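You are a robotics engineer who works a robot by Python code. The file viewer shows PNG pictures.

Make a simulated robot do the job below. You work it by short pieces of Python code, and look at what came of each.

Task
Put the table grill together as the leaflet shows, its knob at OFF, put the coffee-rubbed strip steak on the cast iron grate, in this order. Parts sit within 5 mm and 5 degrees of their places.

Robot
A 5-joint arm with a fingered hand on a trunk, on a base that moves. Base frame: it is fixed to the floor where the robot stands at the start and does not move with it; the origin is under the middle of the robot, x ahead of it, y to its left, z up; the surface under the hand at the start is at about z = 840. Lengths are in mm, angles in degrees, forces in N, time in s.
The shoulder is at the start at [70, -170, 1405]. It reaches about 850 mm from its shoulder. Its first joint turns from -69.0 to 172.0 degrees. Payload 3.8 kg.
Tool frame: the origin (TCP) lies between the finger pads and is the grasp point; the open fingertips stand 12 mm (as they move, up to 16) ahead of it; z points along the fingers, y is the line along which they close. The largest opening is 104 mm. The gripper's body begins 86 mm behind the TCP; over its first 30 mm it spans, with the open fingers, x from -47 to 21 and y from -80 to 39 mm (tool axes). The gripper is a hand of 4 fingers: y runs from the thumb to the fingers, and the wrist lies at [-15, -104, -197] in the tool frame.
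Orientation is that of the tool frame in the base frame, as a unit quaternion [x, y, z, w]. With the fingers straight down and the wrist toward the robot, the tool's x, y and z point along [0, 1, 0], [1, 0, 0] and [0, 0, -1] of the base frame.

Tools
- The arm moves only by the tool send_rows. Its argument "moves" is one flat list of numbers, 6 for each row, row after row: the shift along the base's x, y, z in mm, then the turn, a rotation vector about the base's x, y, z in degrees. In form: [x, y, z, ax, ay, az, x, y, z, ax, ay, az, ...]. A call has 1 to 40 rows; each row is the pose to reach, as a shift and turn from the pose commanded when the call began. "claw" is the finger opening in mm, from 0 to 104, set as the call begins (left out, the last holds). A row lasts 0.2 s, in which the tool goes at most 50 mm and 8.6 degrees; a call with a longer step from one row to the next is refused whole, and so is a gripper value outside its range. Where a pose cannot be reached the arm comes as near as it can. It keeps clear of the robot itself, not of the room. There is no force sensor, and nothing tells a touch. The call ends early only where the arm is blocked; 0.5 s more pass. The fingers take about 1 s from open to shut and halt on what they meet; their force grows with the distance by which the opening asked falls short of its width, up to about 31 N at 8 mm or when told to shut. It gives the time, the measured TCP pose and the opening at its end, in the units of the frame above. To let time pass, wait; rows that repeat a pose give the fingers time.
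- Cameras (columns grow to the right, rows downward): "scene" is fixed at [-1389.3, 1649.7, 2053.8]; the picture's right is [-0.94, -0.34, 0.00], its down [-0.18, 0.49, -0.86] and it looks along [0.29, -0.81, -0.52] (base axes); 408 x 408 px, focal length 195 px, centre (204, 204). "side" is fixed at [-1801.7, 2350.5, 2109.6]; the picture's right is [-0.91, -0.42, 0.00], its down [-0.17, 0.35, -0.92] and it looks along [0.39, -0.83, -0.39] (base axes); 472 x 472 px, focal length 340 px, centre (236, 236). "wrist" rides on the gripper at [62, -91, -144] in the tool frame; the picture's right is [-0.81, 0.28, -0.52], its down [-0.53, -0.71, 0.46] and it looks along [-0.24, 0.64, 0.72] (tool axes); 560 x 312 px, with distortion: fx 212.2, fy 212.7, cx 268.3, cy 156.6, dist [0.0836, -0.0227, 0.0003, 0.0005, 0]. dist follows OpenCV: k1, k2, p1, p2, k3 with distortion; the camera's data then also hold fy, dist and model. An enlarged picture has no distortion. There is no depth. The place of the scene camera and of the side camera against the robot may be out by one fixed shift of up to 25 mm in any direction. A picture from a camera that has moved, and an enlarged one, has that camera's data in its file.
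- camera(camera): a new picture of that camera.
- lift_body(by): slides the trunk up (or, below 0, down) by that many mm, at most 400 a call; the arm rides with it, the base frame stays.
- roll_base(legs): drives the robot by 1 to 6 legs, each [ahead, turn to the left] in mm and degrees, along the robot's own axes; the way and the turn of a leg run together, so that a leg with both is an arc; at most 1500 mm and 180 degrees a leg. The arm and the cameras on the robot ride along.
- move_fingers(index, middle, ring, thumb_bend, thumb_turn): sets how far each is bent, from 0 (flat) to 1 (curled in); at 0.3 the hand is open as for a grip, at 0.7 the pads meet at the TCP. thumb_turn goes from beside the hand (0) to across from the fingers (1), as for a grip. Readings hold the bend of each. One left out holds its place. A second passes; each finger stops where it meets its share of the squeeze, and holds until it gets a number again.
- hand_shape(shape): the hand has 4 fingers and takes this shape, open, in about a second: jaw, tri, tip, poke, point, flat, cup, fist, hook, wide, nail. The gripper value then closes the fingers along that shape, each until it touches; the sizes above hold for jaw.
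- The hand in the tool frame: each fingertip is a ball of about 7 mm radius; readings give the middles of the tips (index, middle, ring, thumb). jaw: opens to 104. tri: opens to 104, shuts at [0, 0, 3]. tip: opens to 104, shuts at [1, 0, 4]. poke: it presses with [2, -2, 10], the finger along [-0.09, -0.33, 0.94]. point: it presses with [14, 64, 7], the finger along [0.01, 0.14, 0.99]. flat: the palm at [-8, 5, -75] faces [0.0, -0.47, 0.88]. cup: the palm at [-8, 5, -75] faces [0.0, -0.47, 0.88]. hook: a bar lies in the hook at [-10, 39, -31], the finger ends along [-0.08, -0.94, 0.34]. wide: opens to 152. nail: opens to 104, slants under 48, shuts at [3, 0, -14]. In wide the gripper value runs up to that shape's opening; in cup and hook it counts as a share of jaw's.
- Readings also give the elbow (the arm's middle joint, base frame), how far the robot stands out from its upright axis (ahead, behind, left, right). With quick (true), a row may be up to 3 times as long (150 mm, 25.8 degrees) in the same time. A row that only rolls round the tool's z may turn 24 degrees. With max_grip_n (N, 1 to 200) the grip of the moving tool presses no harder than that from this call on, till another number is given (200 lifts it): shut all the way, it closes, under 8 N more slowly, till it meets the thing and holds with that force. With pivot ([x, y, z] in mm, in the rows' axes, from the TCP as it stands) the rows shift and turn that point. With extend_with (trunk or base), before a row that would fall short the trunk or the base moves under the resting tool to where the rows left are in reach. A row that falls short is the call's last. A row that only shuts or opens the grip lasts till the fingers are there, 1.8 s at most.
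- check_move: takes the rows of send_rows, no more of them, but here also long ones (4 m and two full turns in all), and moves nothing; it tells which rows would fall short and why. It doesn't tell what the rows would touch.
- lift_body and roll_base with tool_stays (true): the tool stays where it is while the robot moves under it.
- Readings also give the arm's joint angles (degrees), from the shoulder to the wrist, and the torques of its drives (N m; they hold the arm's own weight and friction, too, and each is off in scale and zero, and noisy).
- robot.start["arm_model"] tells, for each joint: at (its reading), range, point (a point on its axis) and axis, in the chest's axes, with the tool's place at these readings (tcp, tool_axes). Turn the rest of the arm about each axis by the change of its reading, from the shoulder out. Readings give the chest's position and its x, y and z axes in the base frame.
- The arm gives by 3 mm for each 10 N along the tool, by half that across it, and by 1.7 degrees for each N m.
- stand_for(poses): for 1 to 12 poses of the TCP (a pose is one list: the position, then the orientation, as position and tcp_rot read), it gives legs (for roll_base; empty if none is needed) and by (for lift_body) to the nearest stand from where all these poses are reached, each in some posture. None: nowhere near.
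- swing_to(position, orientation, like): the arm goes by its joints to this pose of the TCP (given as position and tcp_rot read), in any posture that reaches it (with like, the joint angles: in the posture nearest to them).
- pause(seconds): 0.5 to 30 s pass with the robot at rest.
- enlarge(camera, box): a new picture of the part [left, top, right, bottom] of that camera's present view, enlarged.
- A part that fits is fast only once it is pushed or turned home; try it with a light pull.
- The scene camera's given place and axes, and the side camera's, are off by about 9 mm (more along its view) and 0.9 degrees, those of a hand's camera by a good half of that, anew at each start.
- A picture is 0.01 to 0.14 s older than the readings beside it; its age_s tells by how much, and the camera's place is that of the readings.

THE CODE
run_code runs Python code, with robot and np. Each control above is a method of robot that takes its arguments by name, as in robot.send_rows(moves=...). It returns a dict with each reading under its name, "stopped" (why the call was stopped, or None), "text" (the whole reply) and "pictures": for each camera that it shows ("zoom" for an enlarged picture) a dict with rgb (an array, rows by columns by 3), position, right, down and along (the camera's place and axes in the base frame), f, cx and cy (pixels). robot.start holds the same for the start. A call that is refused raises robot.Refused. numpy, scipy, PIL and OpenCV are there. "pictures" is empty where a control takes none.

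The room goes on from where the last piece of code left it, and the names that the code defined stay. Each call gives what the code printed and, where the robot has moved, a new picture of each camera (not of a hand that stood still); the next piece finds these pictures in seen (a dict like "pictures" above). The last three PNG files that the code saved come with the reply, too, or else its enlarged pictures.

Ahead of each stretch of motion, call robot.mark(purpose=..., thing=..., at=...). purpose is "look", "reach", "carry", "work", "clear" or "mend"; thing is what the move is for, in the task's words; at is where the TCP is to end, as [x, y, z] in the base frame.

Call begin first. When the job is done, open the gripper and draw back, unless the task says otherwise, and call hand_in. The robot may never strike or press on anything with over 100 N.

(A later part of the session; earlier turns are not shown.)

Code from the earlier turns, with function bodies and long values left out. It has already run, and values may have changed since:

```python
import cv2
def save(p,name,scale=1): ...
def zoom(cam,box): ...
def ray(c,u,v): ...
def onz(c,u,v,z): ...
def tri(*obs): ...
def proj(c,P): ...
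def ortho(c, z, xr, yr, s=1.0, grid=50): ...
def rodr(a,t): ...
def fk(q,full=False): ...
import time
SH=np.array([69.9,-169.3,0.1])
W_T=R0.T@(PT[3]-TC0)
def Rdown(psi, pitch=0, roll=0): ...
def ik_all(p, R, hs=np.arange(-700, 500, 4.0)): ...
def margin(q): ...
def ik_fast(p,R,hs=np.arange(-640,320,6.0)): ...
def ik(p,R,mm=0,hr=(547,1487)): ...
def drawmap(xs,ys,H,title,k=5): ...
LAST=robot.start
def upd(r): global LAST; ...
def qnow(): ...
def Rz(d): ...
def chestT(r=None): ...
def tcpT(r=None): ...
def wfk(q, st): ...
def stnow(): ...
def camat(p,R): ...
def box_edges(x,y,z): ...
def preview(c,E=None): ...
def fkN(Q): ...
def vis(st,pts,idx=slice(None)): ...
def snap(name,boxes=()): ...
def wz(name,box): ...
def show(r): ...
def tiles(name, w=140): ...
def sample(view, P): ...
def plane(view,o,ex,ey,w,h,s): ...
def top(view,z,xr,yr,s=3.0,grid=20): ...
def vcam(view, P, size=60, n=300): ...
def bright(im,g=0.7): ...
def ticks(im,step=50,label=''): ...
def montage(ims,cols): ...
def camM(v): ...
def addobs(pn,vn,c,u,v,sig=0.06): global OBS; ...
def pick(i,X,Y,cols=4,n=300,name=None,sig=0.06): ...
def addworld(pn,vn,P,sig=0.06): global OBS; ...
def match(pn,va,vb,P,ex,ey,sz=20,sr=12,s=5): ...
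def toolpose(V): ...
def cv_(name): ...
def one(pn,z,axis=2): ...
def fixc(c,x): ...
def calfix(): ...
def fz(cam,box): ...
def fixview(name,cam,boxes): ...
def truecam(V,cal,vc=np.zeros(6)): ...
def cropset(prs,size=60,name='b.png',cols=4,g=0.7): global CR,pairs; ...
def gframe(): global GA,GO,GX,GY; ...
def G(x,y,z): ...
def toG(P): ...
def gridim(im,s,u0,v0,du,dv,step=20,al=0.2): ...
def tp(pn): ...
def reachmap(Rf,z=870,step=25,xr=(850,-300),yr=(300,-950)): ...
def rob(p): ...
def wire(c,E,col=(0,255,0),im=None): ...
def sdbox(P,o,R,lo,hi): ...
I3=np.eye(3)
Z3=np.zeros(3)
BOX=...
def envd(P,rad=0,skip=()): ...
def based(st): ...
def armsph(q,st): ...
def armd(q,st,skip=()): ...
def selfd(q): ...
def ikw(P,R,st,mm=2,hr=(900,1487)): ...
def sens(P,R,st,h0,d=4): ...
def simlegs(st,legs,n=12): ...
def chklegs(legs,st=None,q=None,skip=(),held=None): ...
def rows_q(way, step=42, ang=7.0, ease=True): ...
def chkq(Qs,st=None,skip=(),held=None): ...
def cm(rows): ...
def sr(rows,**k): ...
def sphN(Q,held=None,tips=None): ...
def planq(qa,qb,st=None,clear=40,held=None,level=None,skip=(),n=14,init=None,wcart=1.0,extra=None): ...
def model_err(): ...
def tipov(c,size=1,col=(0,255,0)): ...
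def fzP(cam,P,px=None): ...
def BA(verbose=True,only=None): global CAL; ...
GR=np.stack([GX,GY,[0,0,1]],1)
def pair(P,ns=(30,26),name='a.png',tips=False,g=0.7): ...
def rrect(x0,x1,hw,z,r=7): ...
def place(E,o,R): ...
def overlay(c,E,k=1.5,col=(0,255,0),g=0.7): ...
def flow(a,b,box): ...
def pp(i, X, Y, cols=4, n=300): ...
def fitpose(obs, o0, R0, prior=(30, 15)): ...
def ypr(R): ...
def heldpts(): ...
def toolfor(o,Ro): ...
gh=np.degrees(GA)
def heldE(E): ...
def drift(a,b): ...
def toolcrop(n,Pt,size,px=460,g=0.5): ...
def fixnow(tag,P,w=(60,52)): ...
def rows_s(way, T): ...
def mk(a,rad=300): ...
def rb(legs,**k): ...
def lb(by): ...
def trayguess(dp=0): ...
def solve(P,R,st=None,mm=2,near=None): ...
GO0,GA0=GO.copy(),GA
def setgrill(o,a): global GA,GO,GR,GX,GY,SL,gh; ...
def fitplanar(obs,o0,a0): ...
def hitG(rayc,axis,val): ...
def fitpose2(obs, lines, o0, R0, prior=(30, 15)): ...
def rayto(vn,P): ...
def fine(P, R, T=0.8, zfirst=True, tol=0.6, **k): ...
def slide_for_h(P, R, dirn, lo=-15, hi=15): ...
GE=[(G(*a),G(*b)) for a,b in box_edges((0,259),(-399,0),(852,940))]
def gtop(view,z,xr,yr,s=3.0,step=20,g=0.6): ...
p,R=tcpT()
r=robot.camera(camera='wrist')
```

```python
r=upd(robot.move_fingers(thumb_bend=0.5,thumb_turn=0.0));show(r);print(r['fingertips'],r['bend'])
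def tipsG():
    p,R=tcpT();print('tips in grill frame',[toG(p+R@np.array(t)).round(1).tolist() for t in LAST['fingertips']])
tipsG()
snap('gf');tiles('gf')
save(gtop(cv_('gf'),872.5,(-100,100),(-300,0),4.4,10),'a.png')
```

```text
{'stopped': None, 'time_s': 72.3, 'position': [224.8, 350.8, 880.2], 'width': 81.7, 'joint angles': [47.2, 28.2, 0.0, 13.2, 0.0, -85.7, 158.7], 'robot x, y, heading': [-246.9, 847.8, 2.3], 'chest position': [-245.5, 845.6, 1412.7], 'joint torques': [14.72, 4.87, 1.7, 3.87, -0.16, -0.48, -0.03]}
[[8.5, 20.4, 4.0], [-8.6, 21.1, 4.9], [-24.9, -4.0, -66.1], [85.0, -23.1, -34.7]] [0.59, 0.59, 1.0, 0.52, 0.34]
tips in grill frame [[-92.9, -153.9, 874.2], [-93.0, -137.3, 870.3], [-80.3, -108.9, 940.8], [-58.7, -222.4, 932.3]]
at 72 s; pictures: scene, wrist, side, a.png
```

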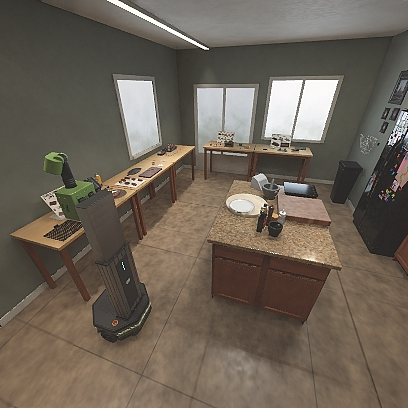

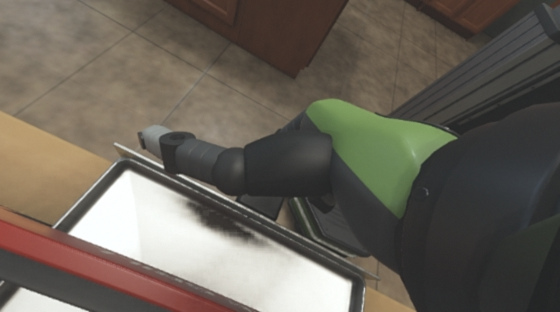

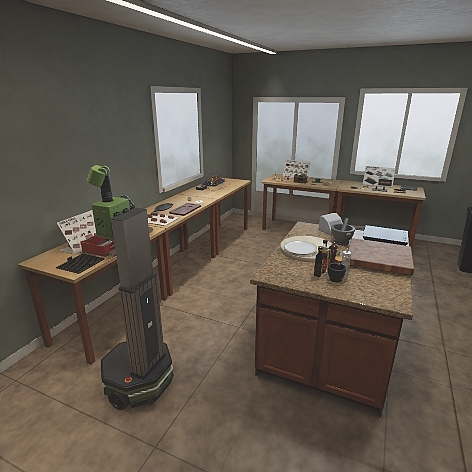

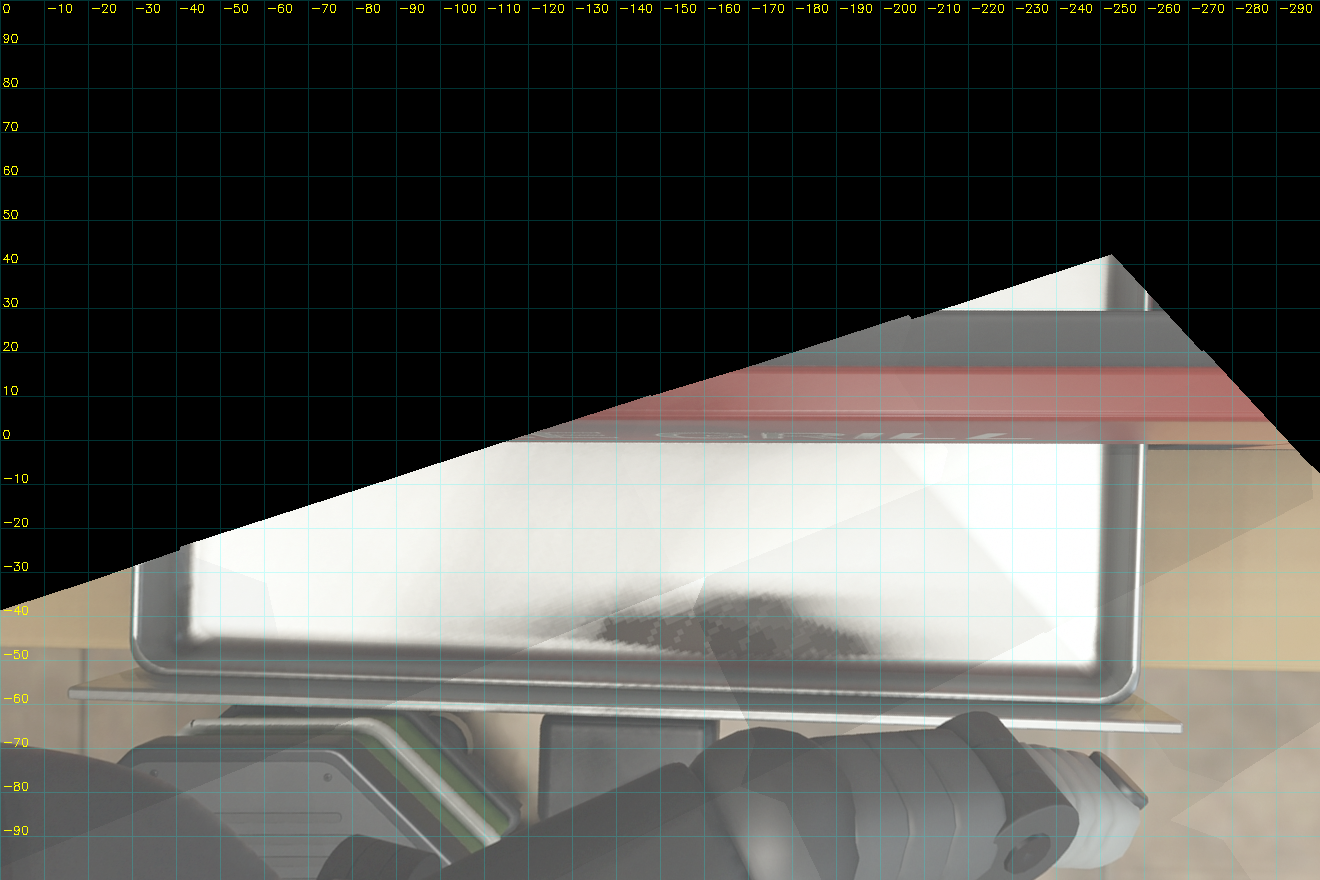

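```python
r=upd(robot.move_fingers(thumb_bend=0.5,thumb_turn=0.0));print(r['fingertips'],r['bend']);tipsG()
p,R=tcpT();tg=toG(p+R@np.array(r['fingertips'][3]))
if tg[0]<-72 or tg[2]>958:
    r=rb([[52,0]]);print(r['fingertips']);tipsG()
snap('gg');tiles('gg')
save(gtop(cv_('gg'),880,(-60,60),(-300,0),4.4,10),'a.png')
fixnow('g',[G(0,0,900)])
save(overlay(vcam(cv_('Sg'),G(0,-20,885),200,700),GE,1),'b.png')
```

```text
[[8.5, 20.4, 4.0], [-8.6, 21.1, 4.9], [-24.9, -4.0, -66.1], [99.9, -7.0, -71.6]] [0.59, 0.59, 1.0, 0.5, 0.05]
tips in grill frame [[-92.9, -154.0, 874.2], [-93.0, -137.3, 870.3], [-80.3, -108.7, 940.7], [-81.3, -230.6, 968.1]]
{'stopped': None, 'time_s': 77.0, 'position': [274.4, 352.2, 880.4], 'width': 106.4, 'joint angles': [47.2, 28.2, 0.0, 13.3, 0.0, -85.8, 158.7], 'robot x, y, heading': [-191.4, 850.9, 2.4], 'chest position': [-193.4, 847.8, 1412.1], 'joint torques': [15.05, 4.48, 1.49, 3.97, -0.12, -0.42, -0.02]}
[[8.5, 20.4, 4.0], [-8.6, 21.1, 4.9], [-24.9, -4.0, -66.1], [100.3, -7.3, -70.7]]
tips in grill frame [[-43.3, -154.5, 874.4], [-43.4, -137.8, 870.5], [-30.7, -109.4, 941.0], [-31.2, -231.9, 967.3]]
at 77 s; pictures: scene, wrist, side, a.png, b.png
```

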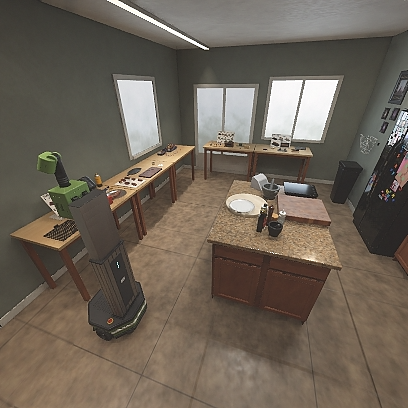

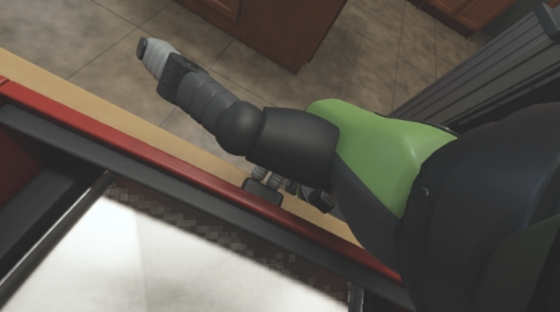

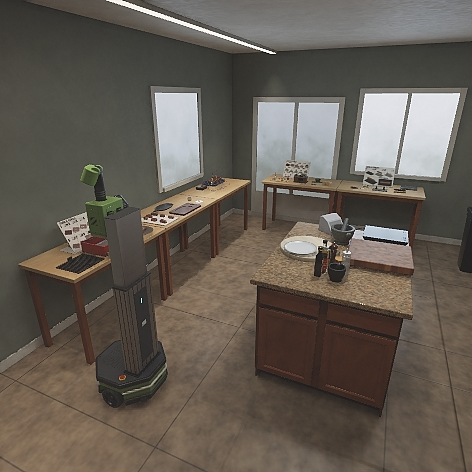

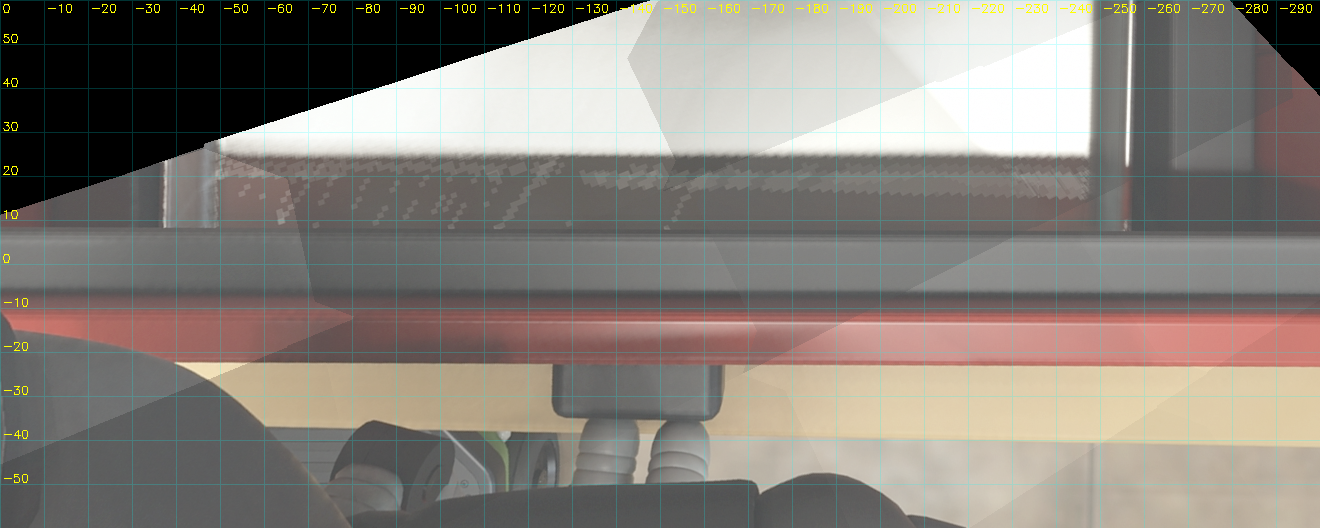

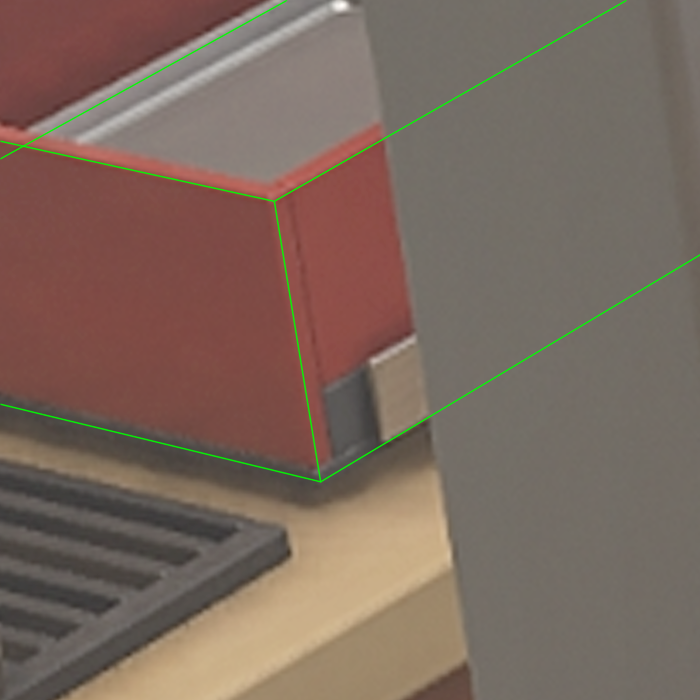

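```python
r=rb([[10,0]]);print(r['fingertips']);tipsG()
snap('gh');tiles('gh')
save(np.vstack([gtop(cv_(n),877,(-60,40),(-300,0),4.4,10) for n in ('gg','gh')]),'a.png')
fixnow('h',[G(0,0,900)])
save(np.hstack([overlay(vcam(cv_(n),G(0,-20,885),140,600),GE,1) for n in ('Sg','Sh')]),'b.png')
```

```text
{'stopped': None, 'time_s': 78.3, 'position': [284.2, 352.3, 882.0], 'width': 106.7, 'joint angles': [47.1, 28.2, 0.0, 13.3, 0.0, -85.9, 158.7], 'robot x, y, heading': [-182.7, 848.0, 2.4], 'chest position': [-184.8, 847.9, 1413.2], 'joint torques': [15.68, 3.89, 1.48, 4.82, -0.13, -0.01, -0.02]}
[[8.9, 22.9, 3.4], [-8.7, 23.0, 4.9], [-24.9, -4.0, -66.1], [100.3, -7.3, -70.7]]
tips in grill frame [[-36.1, -155.1, 876.2], [-35.5, -138.0, 871.8], [-20.8, -109.6, 942.5], [-21.3, -232.1, 969.0]]
at 78 s; pictures: scene, wrist, side, a.png, b.png
```

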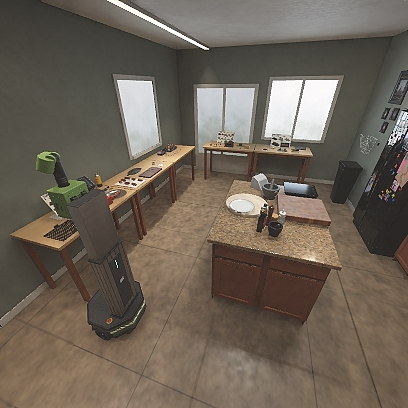

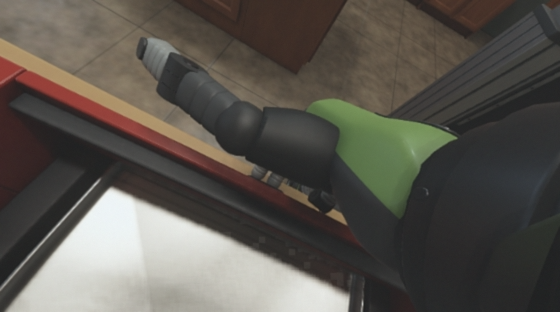

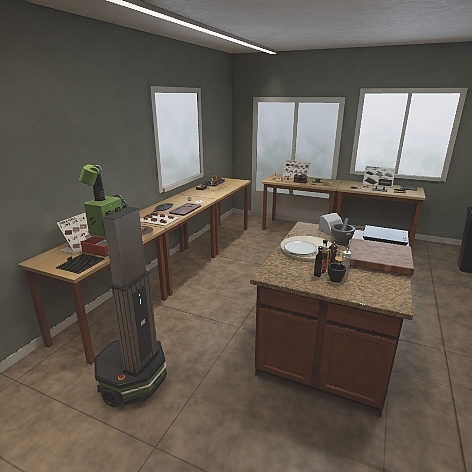

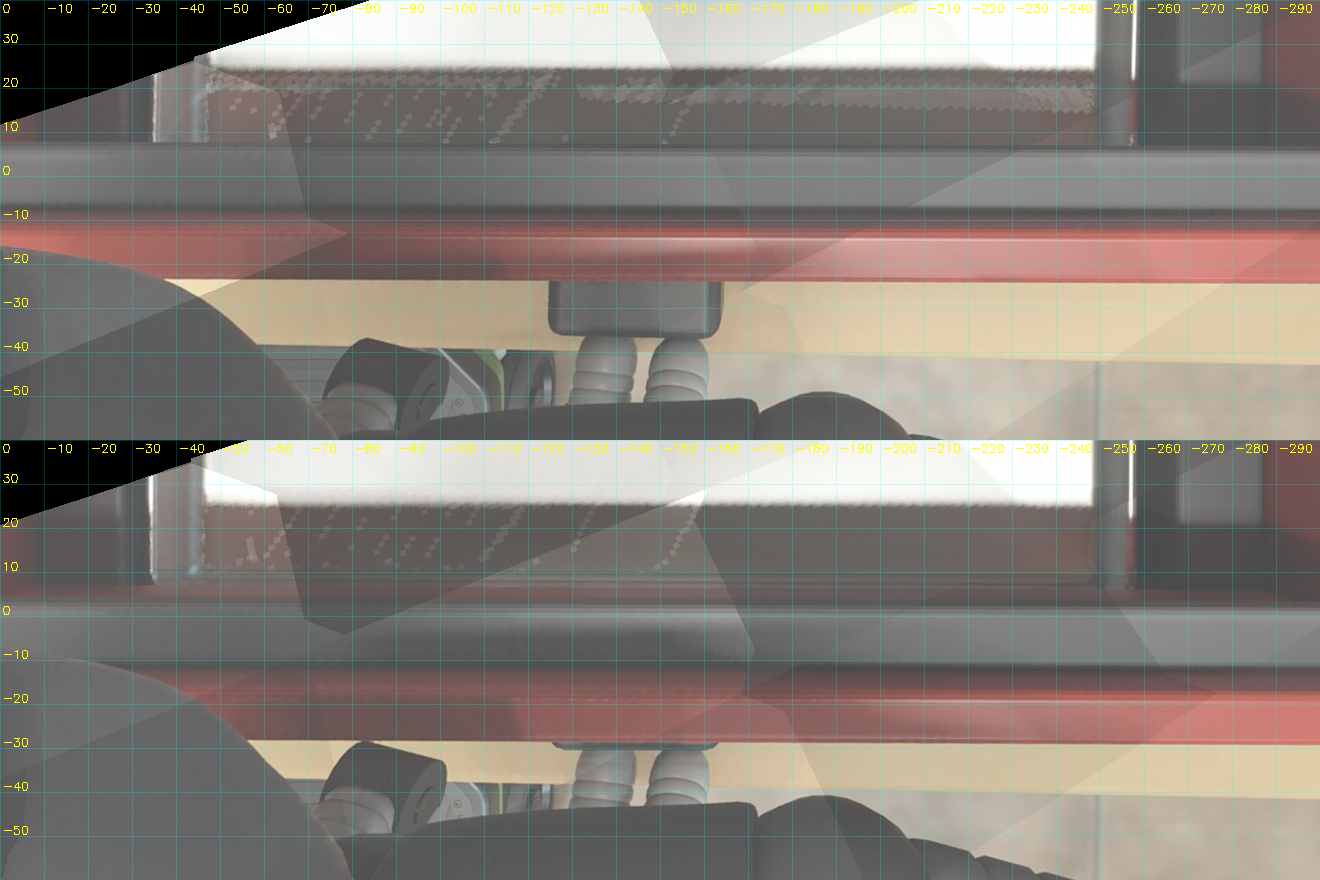

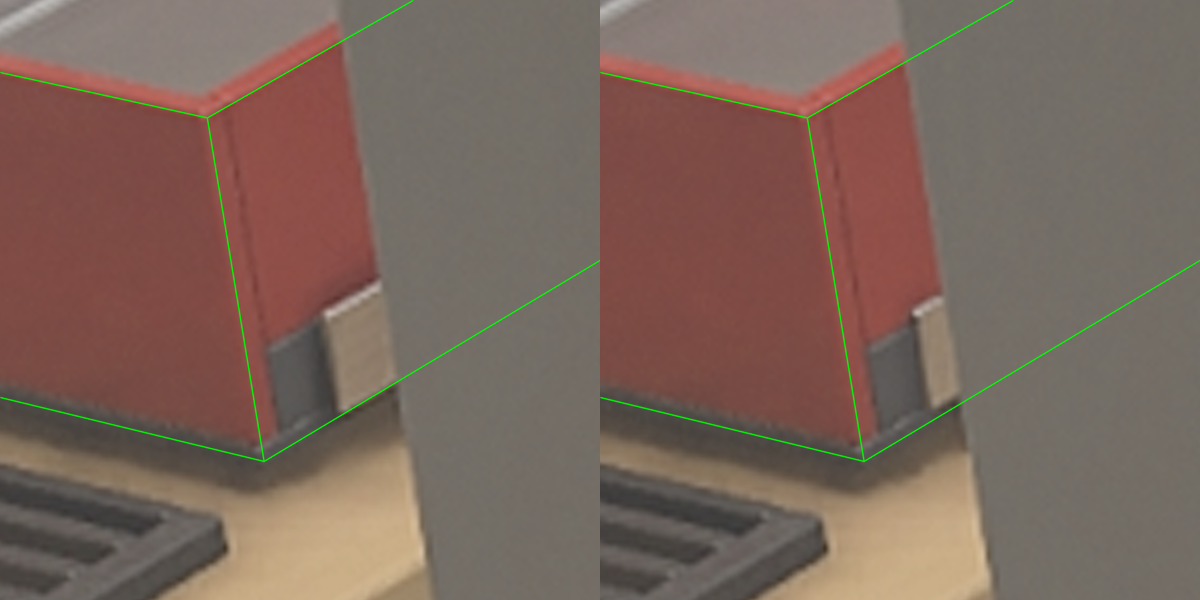

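```python
def withgrill(o,a,fn):
    o1,a1=GO.copy(),GA;setgrill(o,a)
    try: return fn()
    finally: setgrill(o1,a1)
def f():
    ims=[gtop(cv_('v2'),897,(80,180),(-50,10),6,10,0.5),gtop(cv_('v3'),897,(80,180),(-50,10),6,10,0.5),gtop(cv_('v2'),897,(80,180),(-300,-240),6,10,0.5)]
    el=lambda n,gy,s: gridim(bright(plane(cv_(n),G(75,gy,930),GX,[0,0,-1],110,80,s),0.5),s,75,930,1,-1,10)
    return np.hstack(ims),np.vstack([np.hstack([el('v2',-28,6),el('v3',-28,6)]),np.hstack([el('g5',-264,6),el('g6',-264,6)])])
a,b=withgrill(GO0,GA0,f);save(a,'a.png');save(b,'b.png')
save(np.vstack([bright(top(cv_('v1'),851,(560,860),(-280,120),2.4,20)),]),'c.png')
```

```text
at 78 s; pictures: a.png, b.png, c.png
```

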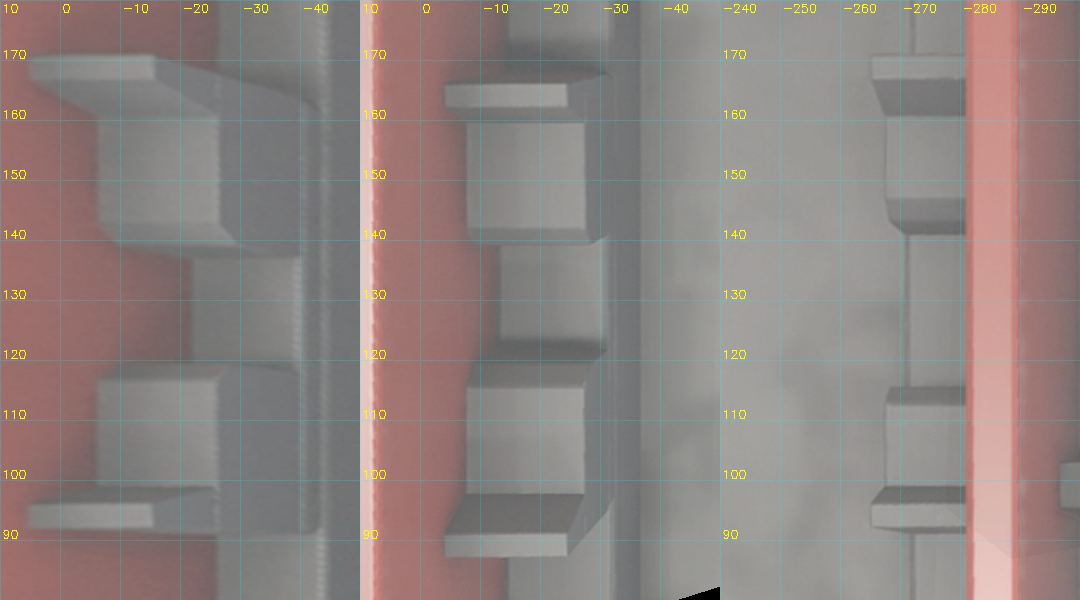

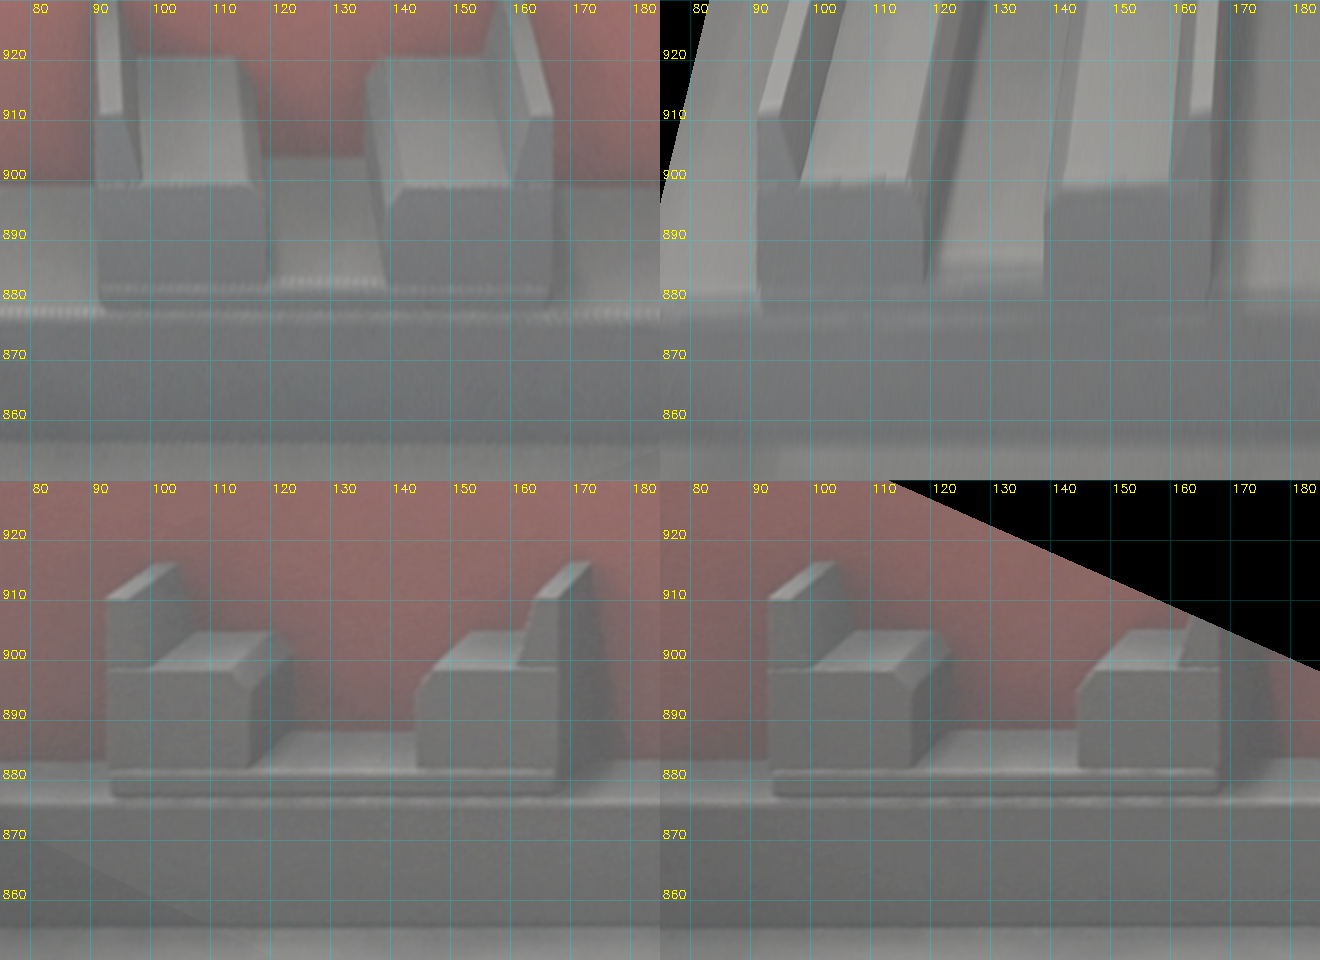

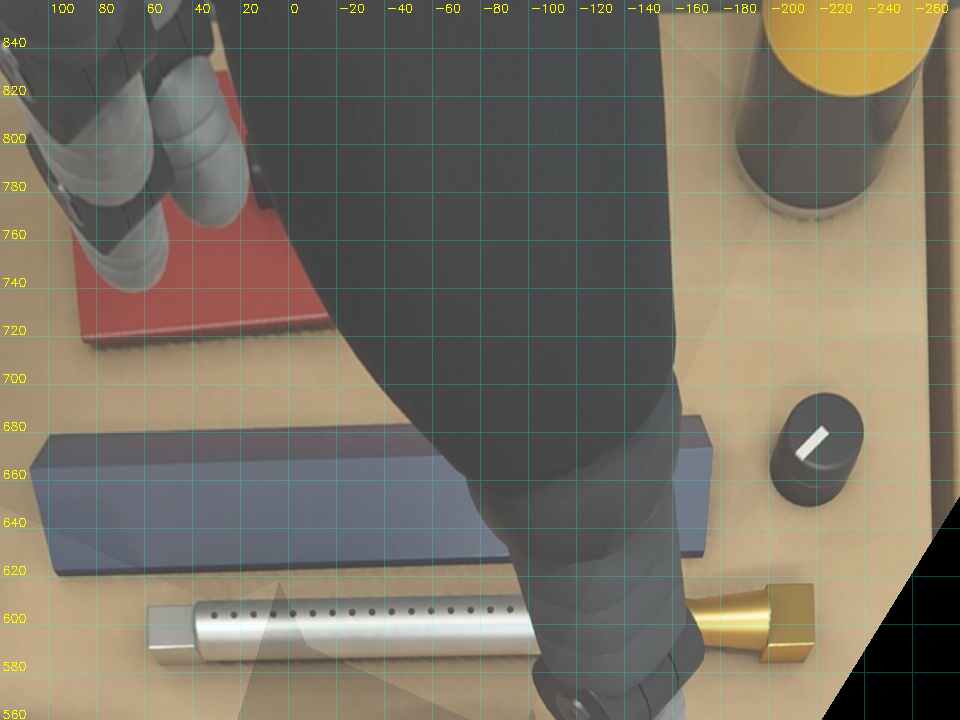

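```python
for z in (850,856,862):
    pass
save(np.hstack([bright(top(cv_('v1'),856,(290,650),(-230,90),2,20),0.9),bright(top(cv_('w0'),856,(290,650),(-230,90),2,20))]),'a.png')
save(np.hstack([bright(top(cv_(n),856,(290,650),(-230,90),2,20)) for n in ('S0','C0')]),'b.png')
save(np.hstack([bright(top(cv_(n),845,(600,900),(-280,120),1.7,20)) for n in ('w0','C0')]),'c.png')
```

```text
at 78 s; pictures: a.png, b.png, c.png
```

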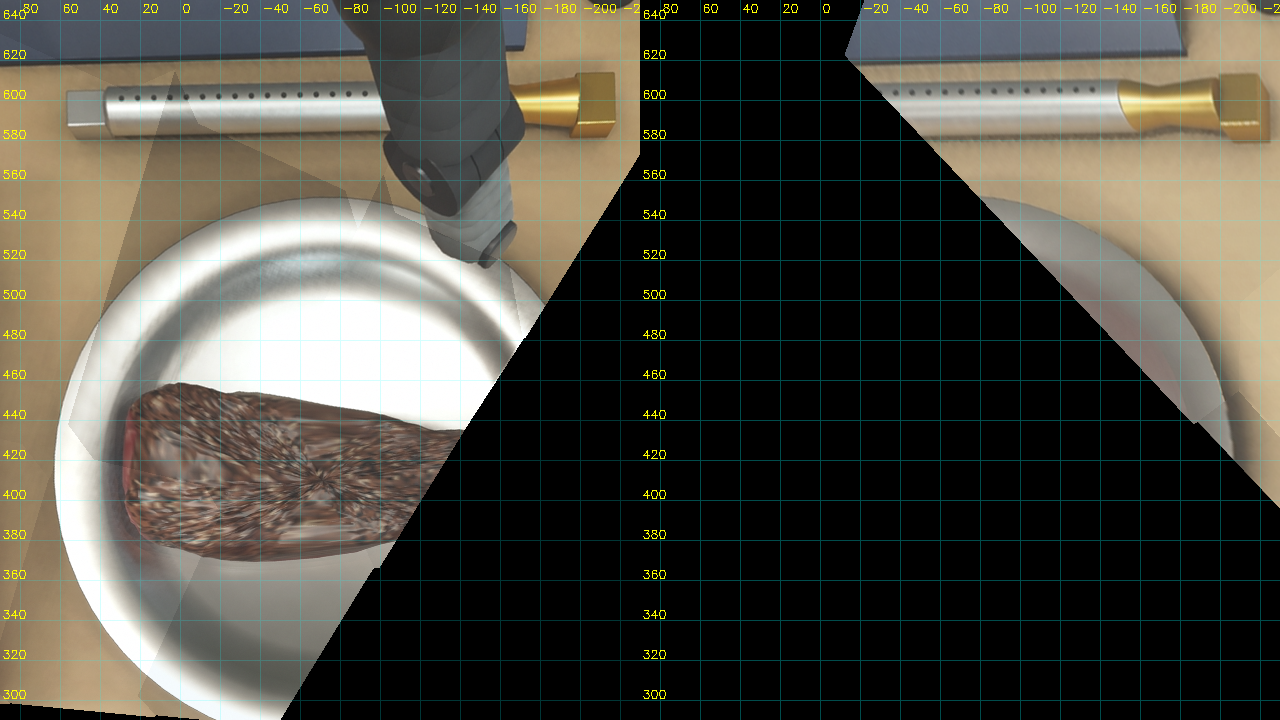

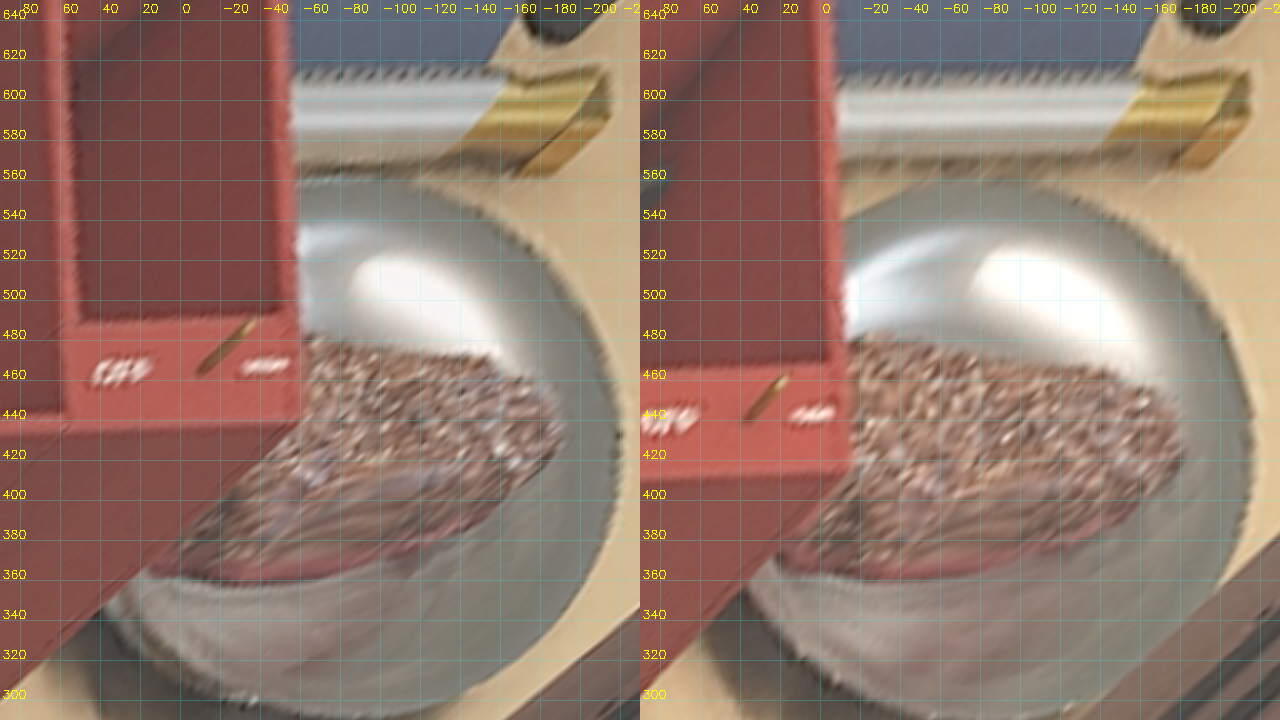

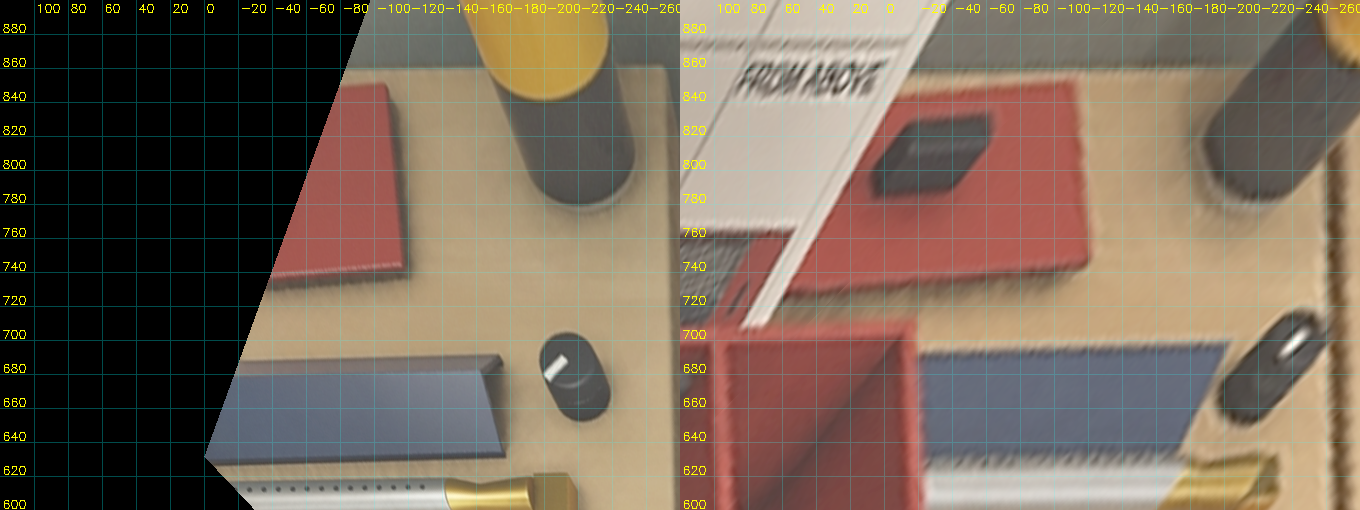

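```python
BOX['plate']=(Z3,I3,[283,-205,840],[550,62,862]);BOX['steak']=(Z3,I3,[372,-160,840],[460,28,885]);BOX['can']=(Z3,I3,[773,-251,840],[839,-185,1035])
def best_heading(P,R,x,y,hmax,ths=range(-30,130,5),skip=(),hmin=1120):
    out=[]
    for th in ths:
        st=(x,y,th)
        if based(st)<25: continue
        for q,h in ikw(P,R,st,6,(hmin,hmax)):
            if q[2]<14: continue
            s=sens(P,R,st,h)
            if s<3.5 and armd(q,(*st,h),skip)[0]>8: out.append((th,round(h),float(s),q.round(0).astype(int).tolist()))
    return out
TG={'bp':([599,-88,857],Rdown(1.3),1380),'bs':(G(129.5,-154,897),Rdown(gh),1420),'tp':([660,-37,850],Rdown(1.5),1380),'kp':([673,-220,857],Rdown(0),1380)}
t=time.time()
for x in (-120,-80,-40,0):
    for y in (-260,-180,-100,-20,60):
        o={k:best_heading(P,R,x,y,hm) for k,(P,R,hm) in TG.items() if k!='kp'}
        print(x,y,{k:[(a[0],a[1],a[2]) for a in v][::max(1,len(v)//3)] for k,v in o.items()})
print(time.time()-t)
```

```text
-120 -260 {'bp': [(50, 1274, 3.2), (55, 1365, 1.9)], 'bs': [], 'tp': [(60, 1326, 1.9), (65, 1367, 1.4)]}
-120 -180 {'bp': [], 'bs': [], 'tp': [(50, 1344, 2.0)]}
-120 -100 {'bp': [], 'bs': [], 'tp': [(40, 1367, 1.8)]}
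-120 -20 {'bp': [], 'bs': [], 'tp': [(25, 1331, 3.3)]}
-120 60 {'bp': [(105, 1350, 1.4)], 'bs': [], 'tp': [(100, 1319, 1.9)]}
-80 -260 {'bp': [(55, 1343, 1.9)], 'bs': [], 'tp': [(60, 1341, 1.9)]}
-80 -180 {'bp': [(45, 1356, 2.2)], 'bs': [], 'tp': [(50, 1350, 2.1)]}
-80 -100 {'bp': [], 'bs': [], 'tp': [(40, 1376, 2.4)]}
-80 -20 {'bp': [], 'bs': [], 'tp': []}
-80 60 {'bp': [], 'bs': [], 'tp': []}
-40 -260 {'bp': [(55, 1310, 2.0), (60, 1376, 1.3)], 'bs': [], 'tp': [(60, 1331, 1.9)]}
-40 -180 {'bp': [(45, 1322, 2.2)], 'bs': [], 'tp': [(50, 1333, 2.2)]}
-40 -100 {'bp': [(35, 1368, 2.5)], 'bs': [], 'tp': [(40, 1359, 2.5)]}
-40 -20 {'bp': [], 'bs': [], 'tp': []}
-40 60 {'bp': [], 'bs': [], 'tp': []}
0 -260 {'bp': [], 'bs': [], 'tp': []}
0 -180 {'bp': [], 'bs': [], 'tp': []}
0 -100 {'bp': [], 'bs': [], 'tp': []}
0 -20 {'bp': [], 'bs': [], 'tp': []}
0 60 {'bp': [(50, 1347, 0.7)], 'bs': [], 'tp': []}
4.597670793533325
at 78 s; pictures: none, as the robot has not moved
```

```python
def robot_region(R,z,hmax,hmin=1130,step=20,smax=3.2):
    xs=np.arange(-450,820,step);ys=np.arange(-900,200,step);H=np.full((len(xs),len(ys)),np.nan);Q={}
    for i,x in enumerate(xs):
        for j,y in enumerate(ys):
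            W=np.array([x,y,z])+R@W_T
            if np.hypot(*(W-SH)[:2])>622 or np.hypot(x,y)<330: continue
            s=[(q,h) for q,h in ik([x,y,z],R,5,(hmin-80,hmax+80)) if q[2]>10]
            if s: q,h=max(s,key=lambda a:a[1]);H[i,j]=h;Q[i,j]=q
    gx,gy=np.gradient(H,step);g=np.maximum(np.abs(gx),np.abs(gy))
    return [(xs[i],ys[j],H[i,j],g[i,j],Q[i,j]) for (i,j) in Q if hmin<=H[i,j]<=hmax and g[i,j]<smax]
t=time.time();REG={ps:robot_region(Rdown(ps),870,1460) for ps in range(-150,100,10)};print(time.time()-t)
def stands(P,psi,hmax,skip=(),cl=8):
    out=[]
    for ps,L in REG.items():
        th=psi-ps;B=Rz(th)
        for x,y,h,g,q in L:
            h=h+P[2]-870
            if h>hmax: continue
            c=np.array(P)[:2]-(B@[x,y,0])[:2]
            if c[0]>200 or based((*c,th))<22: continue
            if armd(q,(*c,th,h),skip)[0]<cl: continue
            out.append((c[0],c[1],th,h,g,q))
    return out
def standmap(L,title,k=0.4):
    im=np.full((int(900*k),int(1800*k),3),255,np.uint8);f=lambda x,y:(int((1100-y)*k),int((300-x)*k))
    for x in range(-600,300,100): cv2.line(im,f(x,1100),f(x,-700),(220,220,220),1);cv2.putText(im,str(x),f(x,1100),0,0.35,(0,0,0),1)
    for y in range(-600,1100,100): cv2.line(im,f(300,y),f(-600,y),(220,220,220),1);cv2.putText(im,str(y),f(-590,y),0,0.3,(0,0,0),1)
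    for x,y,th,h,g,q in L:
        col=tuple(int(v) for v in cv2.applyColorMap(np.uint8([[np.clip((th+90)/240*255,0,255)]]),cv2.COLORMAP_JET)[0,0,::-1]);a=f(x,y)
        cv2.line(im,a,f(x+16*np.cos(np.radians(th)),y+16*np.sin(np.radians(th))),col,1);cv2.circle(im,a,1,col,-1)
    cv2.putText(im,title,(60,14),0,0.5,(0,0,0),1);cv2.rectangle(im,(0,0),(im.shape[1]-1,im.shape[0]-1),(0,0,0),1);return im
ST={'bp':stands([599,-88,857],1.3,1385),'bs':stands(G(129.5,-154,897),gh,1420),'tp':stands([660,-37,850],1.5,1385),'gp':stands([278,666,870],2.5,1385)}
save(montage([standmap(v,k) for k,v in ST.items()],2),'a.png')
```

```text
55.96769142150879
at 78 s; pictures: a.png
```

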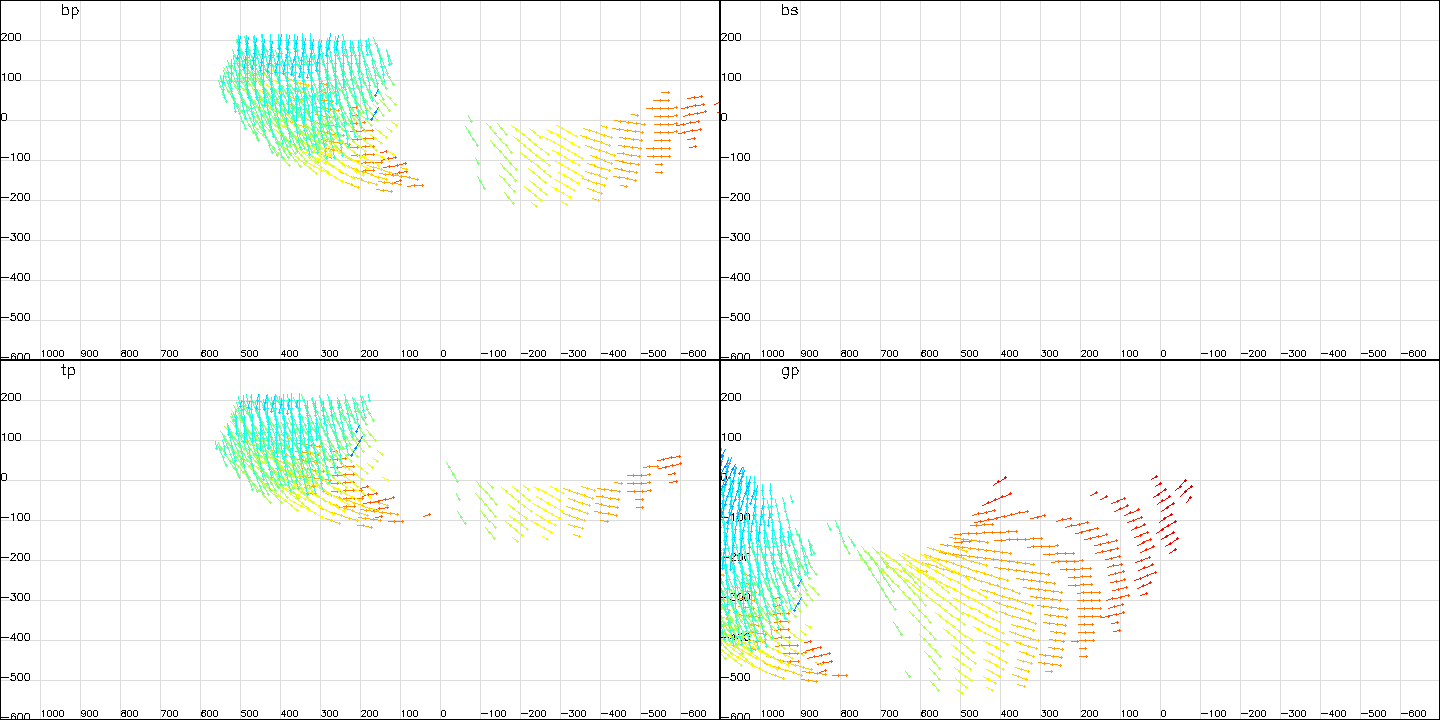

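```python
_setgrill=setgrill
def setgrill(o,a):
    _setgrill(o,a);BOX.pop('grill')
    for k,(lo,hi) in {'gfront':([0,-400,840],[6,0,940]),'grear':([253,-400,840],[259,0,940]),'gleft':([0,-6,840],[259,0,940]),'gright':([0,-399,840],[259,-393,940]),'gdiv':([0,-293,840],[259,-287,940]),'gdeck':([0,-399,840],[50,-287,953]),'gfloor':([0,-399,840],[259,0,858])}.items(): BOX[k]=(GO,GR,lo,hi)
setgrill(GO,GA)
ST['bs']=stands(G(129.5,-154,897),gh,1420)
save(montage([standmap(v,k) for k,v in ST.items()],2),'a.png')
def closest(A,B_,n=12,w=2.0):
    a=np.array([s[:3] for s in A]);b=np.array([s[:3] for s in B_]);qa=np.array([s[5] for s in A]);qb=np.array([s[5] for s in B_])
    d=np.linalg.norm(a[:,None,:2]-b[None,:,:2],axis=2)*w+np.abs(a[:,None,2]-b[None,:,2])*2+np.abs(qa[:,None]-qb[None]).max(2)*3
    for k in np.argsort(d.ravel())[:n*6:6]:
        i,j=np.unravel_index(k,d.shape);print(np.round(A[i][:5],1),A[i][5].round(0),'->',np.round(B_[j][:5],1),B_[j][5].round(0))
closest(ST['bp'],ST['bs'])
```

```text
[-103.9 -229.6   51.3 1361.8    1.6] [ 19.  28.  68. -61.  47.] -> [-102.4 -225.9  102.2 1360.4    2.2] [ 27.  42.  49. -75.  80.]
[ -75.8 -226.5   51.3 1349.3    1.8] [ 14.  28.  78. -67.  49.] -> [ -82.9 -221.6  102.2 1363.7    2.2] [ 24.  41.  54. -79.  83.]
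[ -84.5 -295.2   61.3 1372.6    1.2] [ 15.  32.  68. -63.  57.] -> [ -83.6 -302.4  112.2 1316.2    2.8] [ 38.  48.  31. -71.  78.]
[-103.9 -229.6   51.3 1361.8    1.6] [ 19.  28.  68. -61.  47.] -> [-122.  -230.1  102.2 1351.1    2.4] [ 30.  43.  43. -73.  78.]
[-160.1 -235.8   51.3 1364.5    1.6] [ 32.  28.  45. -50.  41.] -> [-165.3 -219.   102.2 1355.5    2. ] [ 35.  45.  30. -63.  74.]
[ -91.4 -214.    51.3 1382.6    1.6] [ 15.  28.  68. -59.  49.] -> [-106.6 -206.3  102.2 1398.     1.7] [ 24.  41.  45. -70.  83.]
[-160.1 -235.8   51.3 1364.5    1.6] [ 32.  28.  45. -50.  41.] -> [-141.5 -234.3  102.2 1334.7    2.7] [ 34.  44.  39. -71.  75.]
[-164.7 -173.2   41.3 1348.5    1.8] [ 35.  23.  47. -52.  32.] -> [-172.7 -164.2   92.2 1330.6    2.8] [ 29.  41.  54. -76.  72.]
[ -57.3 -287.3   61.3 1366.5    1.4] [  9.  32.  77. -68.  60.] -> [ -46.6 -287.3  112.2 1370.8    2. ] [ 30.  44.  36. -72.  85.]
[ -35.1 -207.8   51.3 1349.     1.8] [  5.  29.  89. -71.  53.] -> [ -28.5 -189.4  102.2 1380.2    1.7] [ 13.  38.  71. -87.  90.]
[ -63.3 -210.9   51.3 1367.7    1.7] [ 10.  28.  79. -65.  51.] -> [ -87.1 -202.1  102.2 1400.5    1.7] [ 21.  40.  51. -74.  85.]
[-116.4 -245.2   51.3 1336.3    1.7] [ 23.  27.  67. -64.  45.] -> [-102.4 -225.9  102.2 1360.4    2.2] [ 27.  42.  49. -75.  80.]
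at 78 s; pictures: a.png
```

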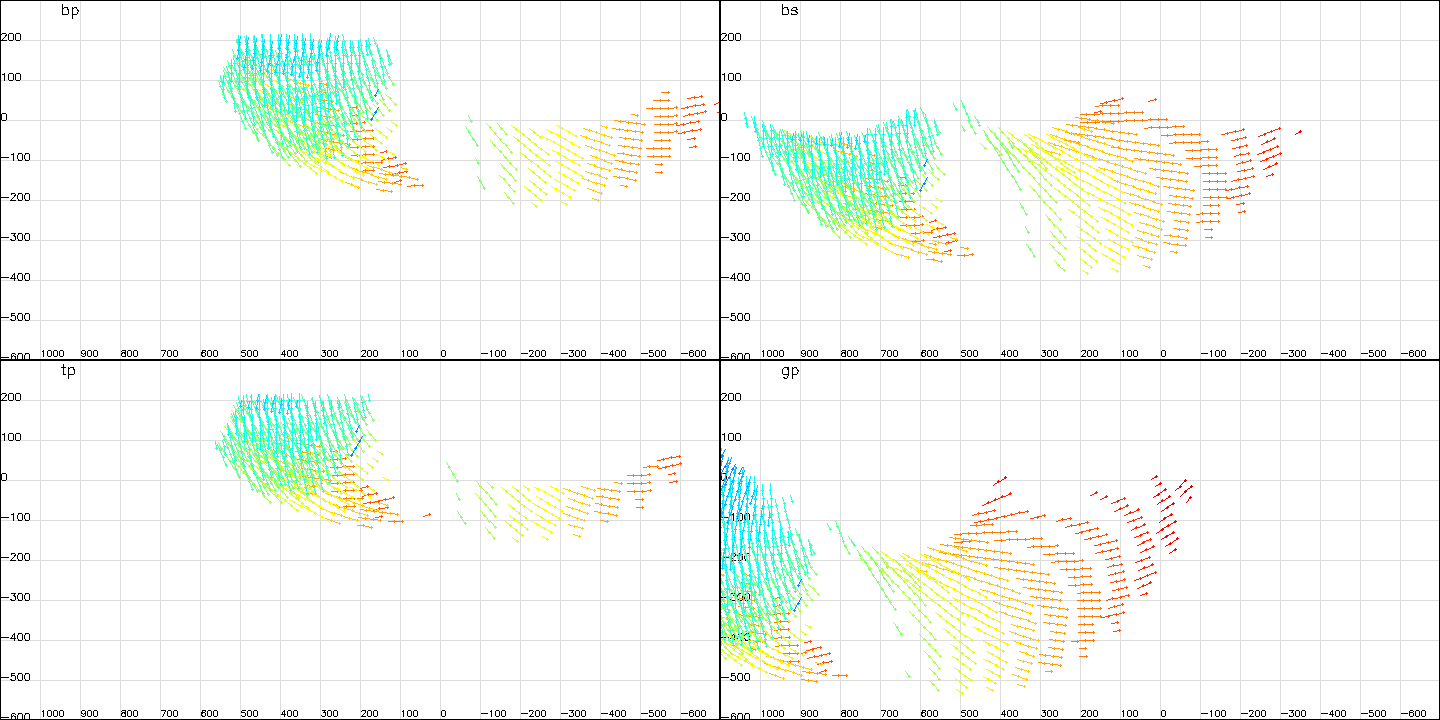

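```python
robot.mark(purpose='clear',thing='drip tray',at=[190,349,950])
r=rb([[-95,0]])
SB=(-85,-210)
qs,hs=solve(G(129.5,-154,897),Rdown(gh),(*SB,101),near=np.array([24,41,54,-79,83]));print(qs,hs)
robot.mark(purpose='reach',thing='burner',at=[599,-88,857])
r=lb(1483-stnow()[3])
way=planq(qnow(),qs,clear=40);rows,Qs=rows_q(way);chkq(Qs);ok=cm(rows)
st=stnow();d=np.array(st[:2])-SB;th=np.degrees(np.arctan2(d[1],d[0]));L=np.linalg.norm(d);print(th,L)
chklegs([[0,th-st[2]],[-L,0]],q=qs)
fixnow('i',[G(0,0,900),G(0,-280,900)])
save(np.hstack([overlay(vcam(cv_(n),G(60,-146,885),460,700),[],1) for n in ('Si',)]),'a.png')
```

```text
{'stopped': None, 'time_s': 80.1, 'position': [191.9, 348.1, 879.1], 'width': 106.4, 'joint angles': [47.2, 28.2, 0.0, 13.2, 0.0, -85.7, 158.7], 'robot x, y, heading': [-278.1, 845.0, 2.2], 'chest position': [-275.2, 843.7, 1411.9], 'joint torques': [14.64, 4.99, 1.55, 4.09, -0.16, -0.67, 0.0]}
[ 22.32  40.2   56.75 -79.6   82.78] 1366.2453643204767
{'stopped': None, 'time_s': 81.5, 'position': [190.5, 349.3, 951.3], 'width': 106.4, 'joint angles': [47.2, 28.2, 0.0, 13.3, 0.0, -85.9, 158.7], 'robot x, y, heading': [-278.1, 845.0, 2.2], 'chest position': [-277.0, 844.5, 1481.8], 'joint torques': [14.9, 5.37, 1.45, 3.82, -0.15, -0.64, -0.04]}
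n 13 arm (99.3, 'gfront') tips/held (102.0, 'gdeck') self 107 margin 13.6 end [ 198.8  253.1 1012.8]
every row is in reach
fingertips at the last pose, as now bent (base frame): [[203.0, 230.0, 1010.0], [186.0, 232.0, 1009.0], [172.0, 259.0, 1080.0], [297.0, 247.0, 1085.0]]
100.31919013588737 1071.8368579219507
end [ -85.  -210.   100.3 1481.8] tcp [ 435.  343. 1013.] base 85 arm (111.8, 'gleft') tips/held (57.8, 'gleft')
at 81 s; pictures: scene, wrist, side, a.png
```

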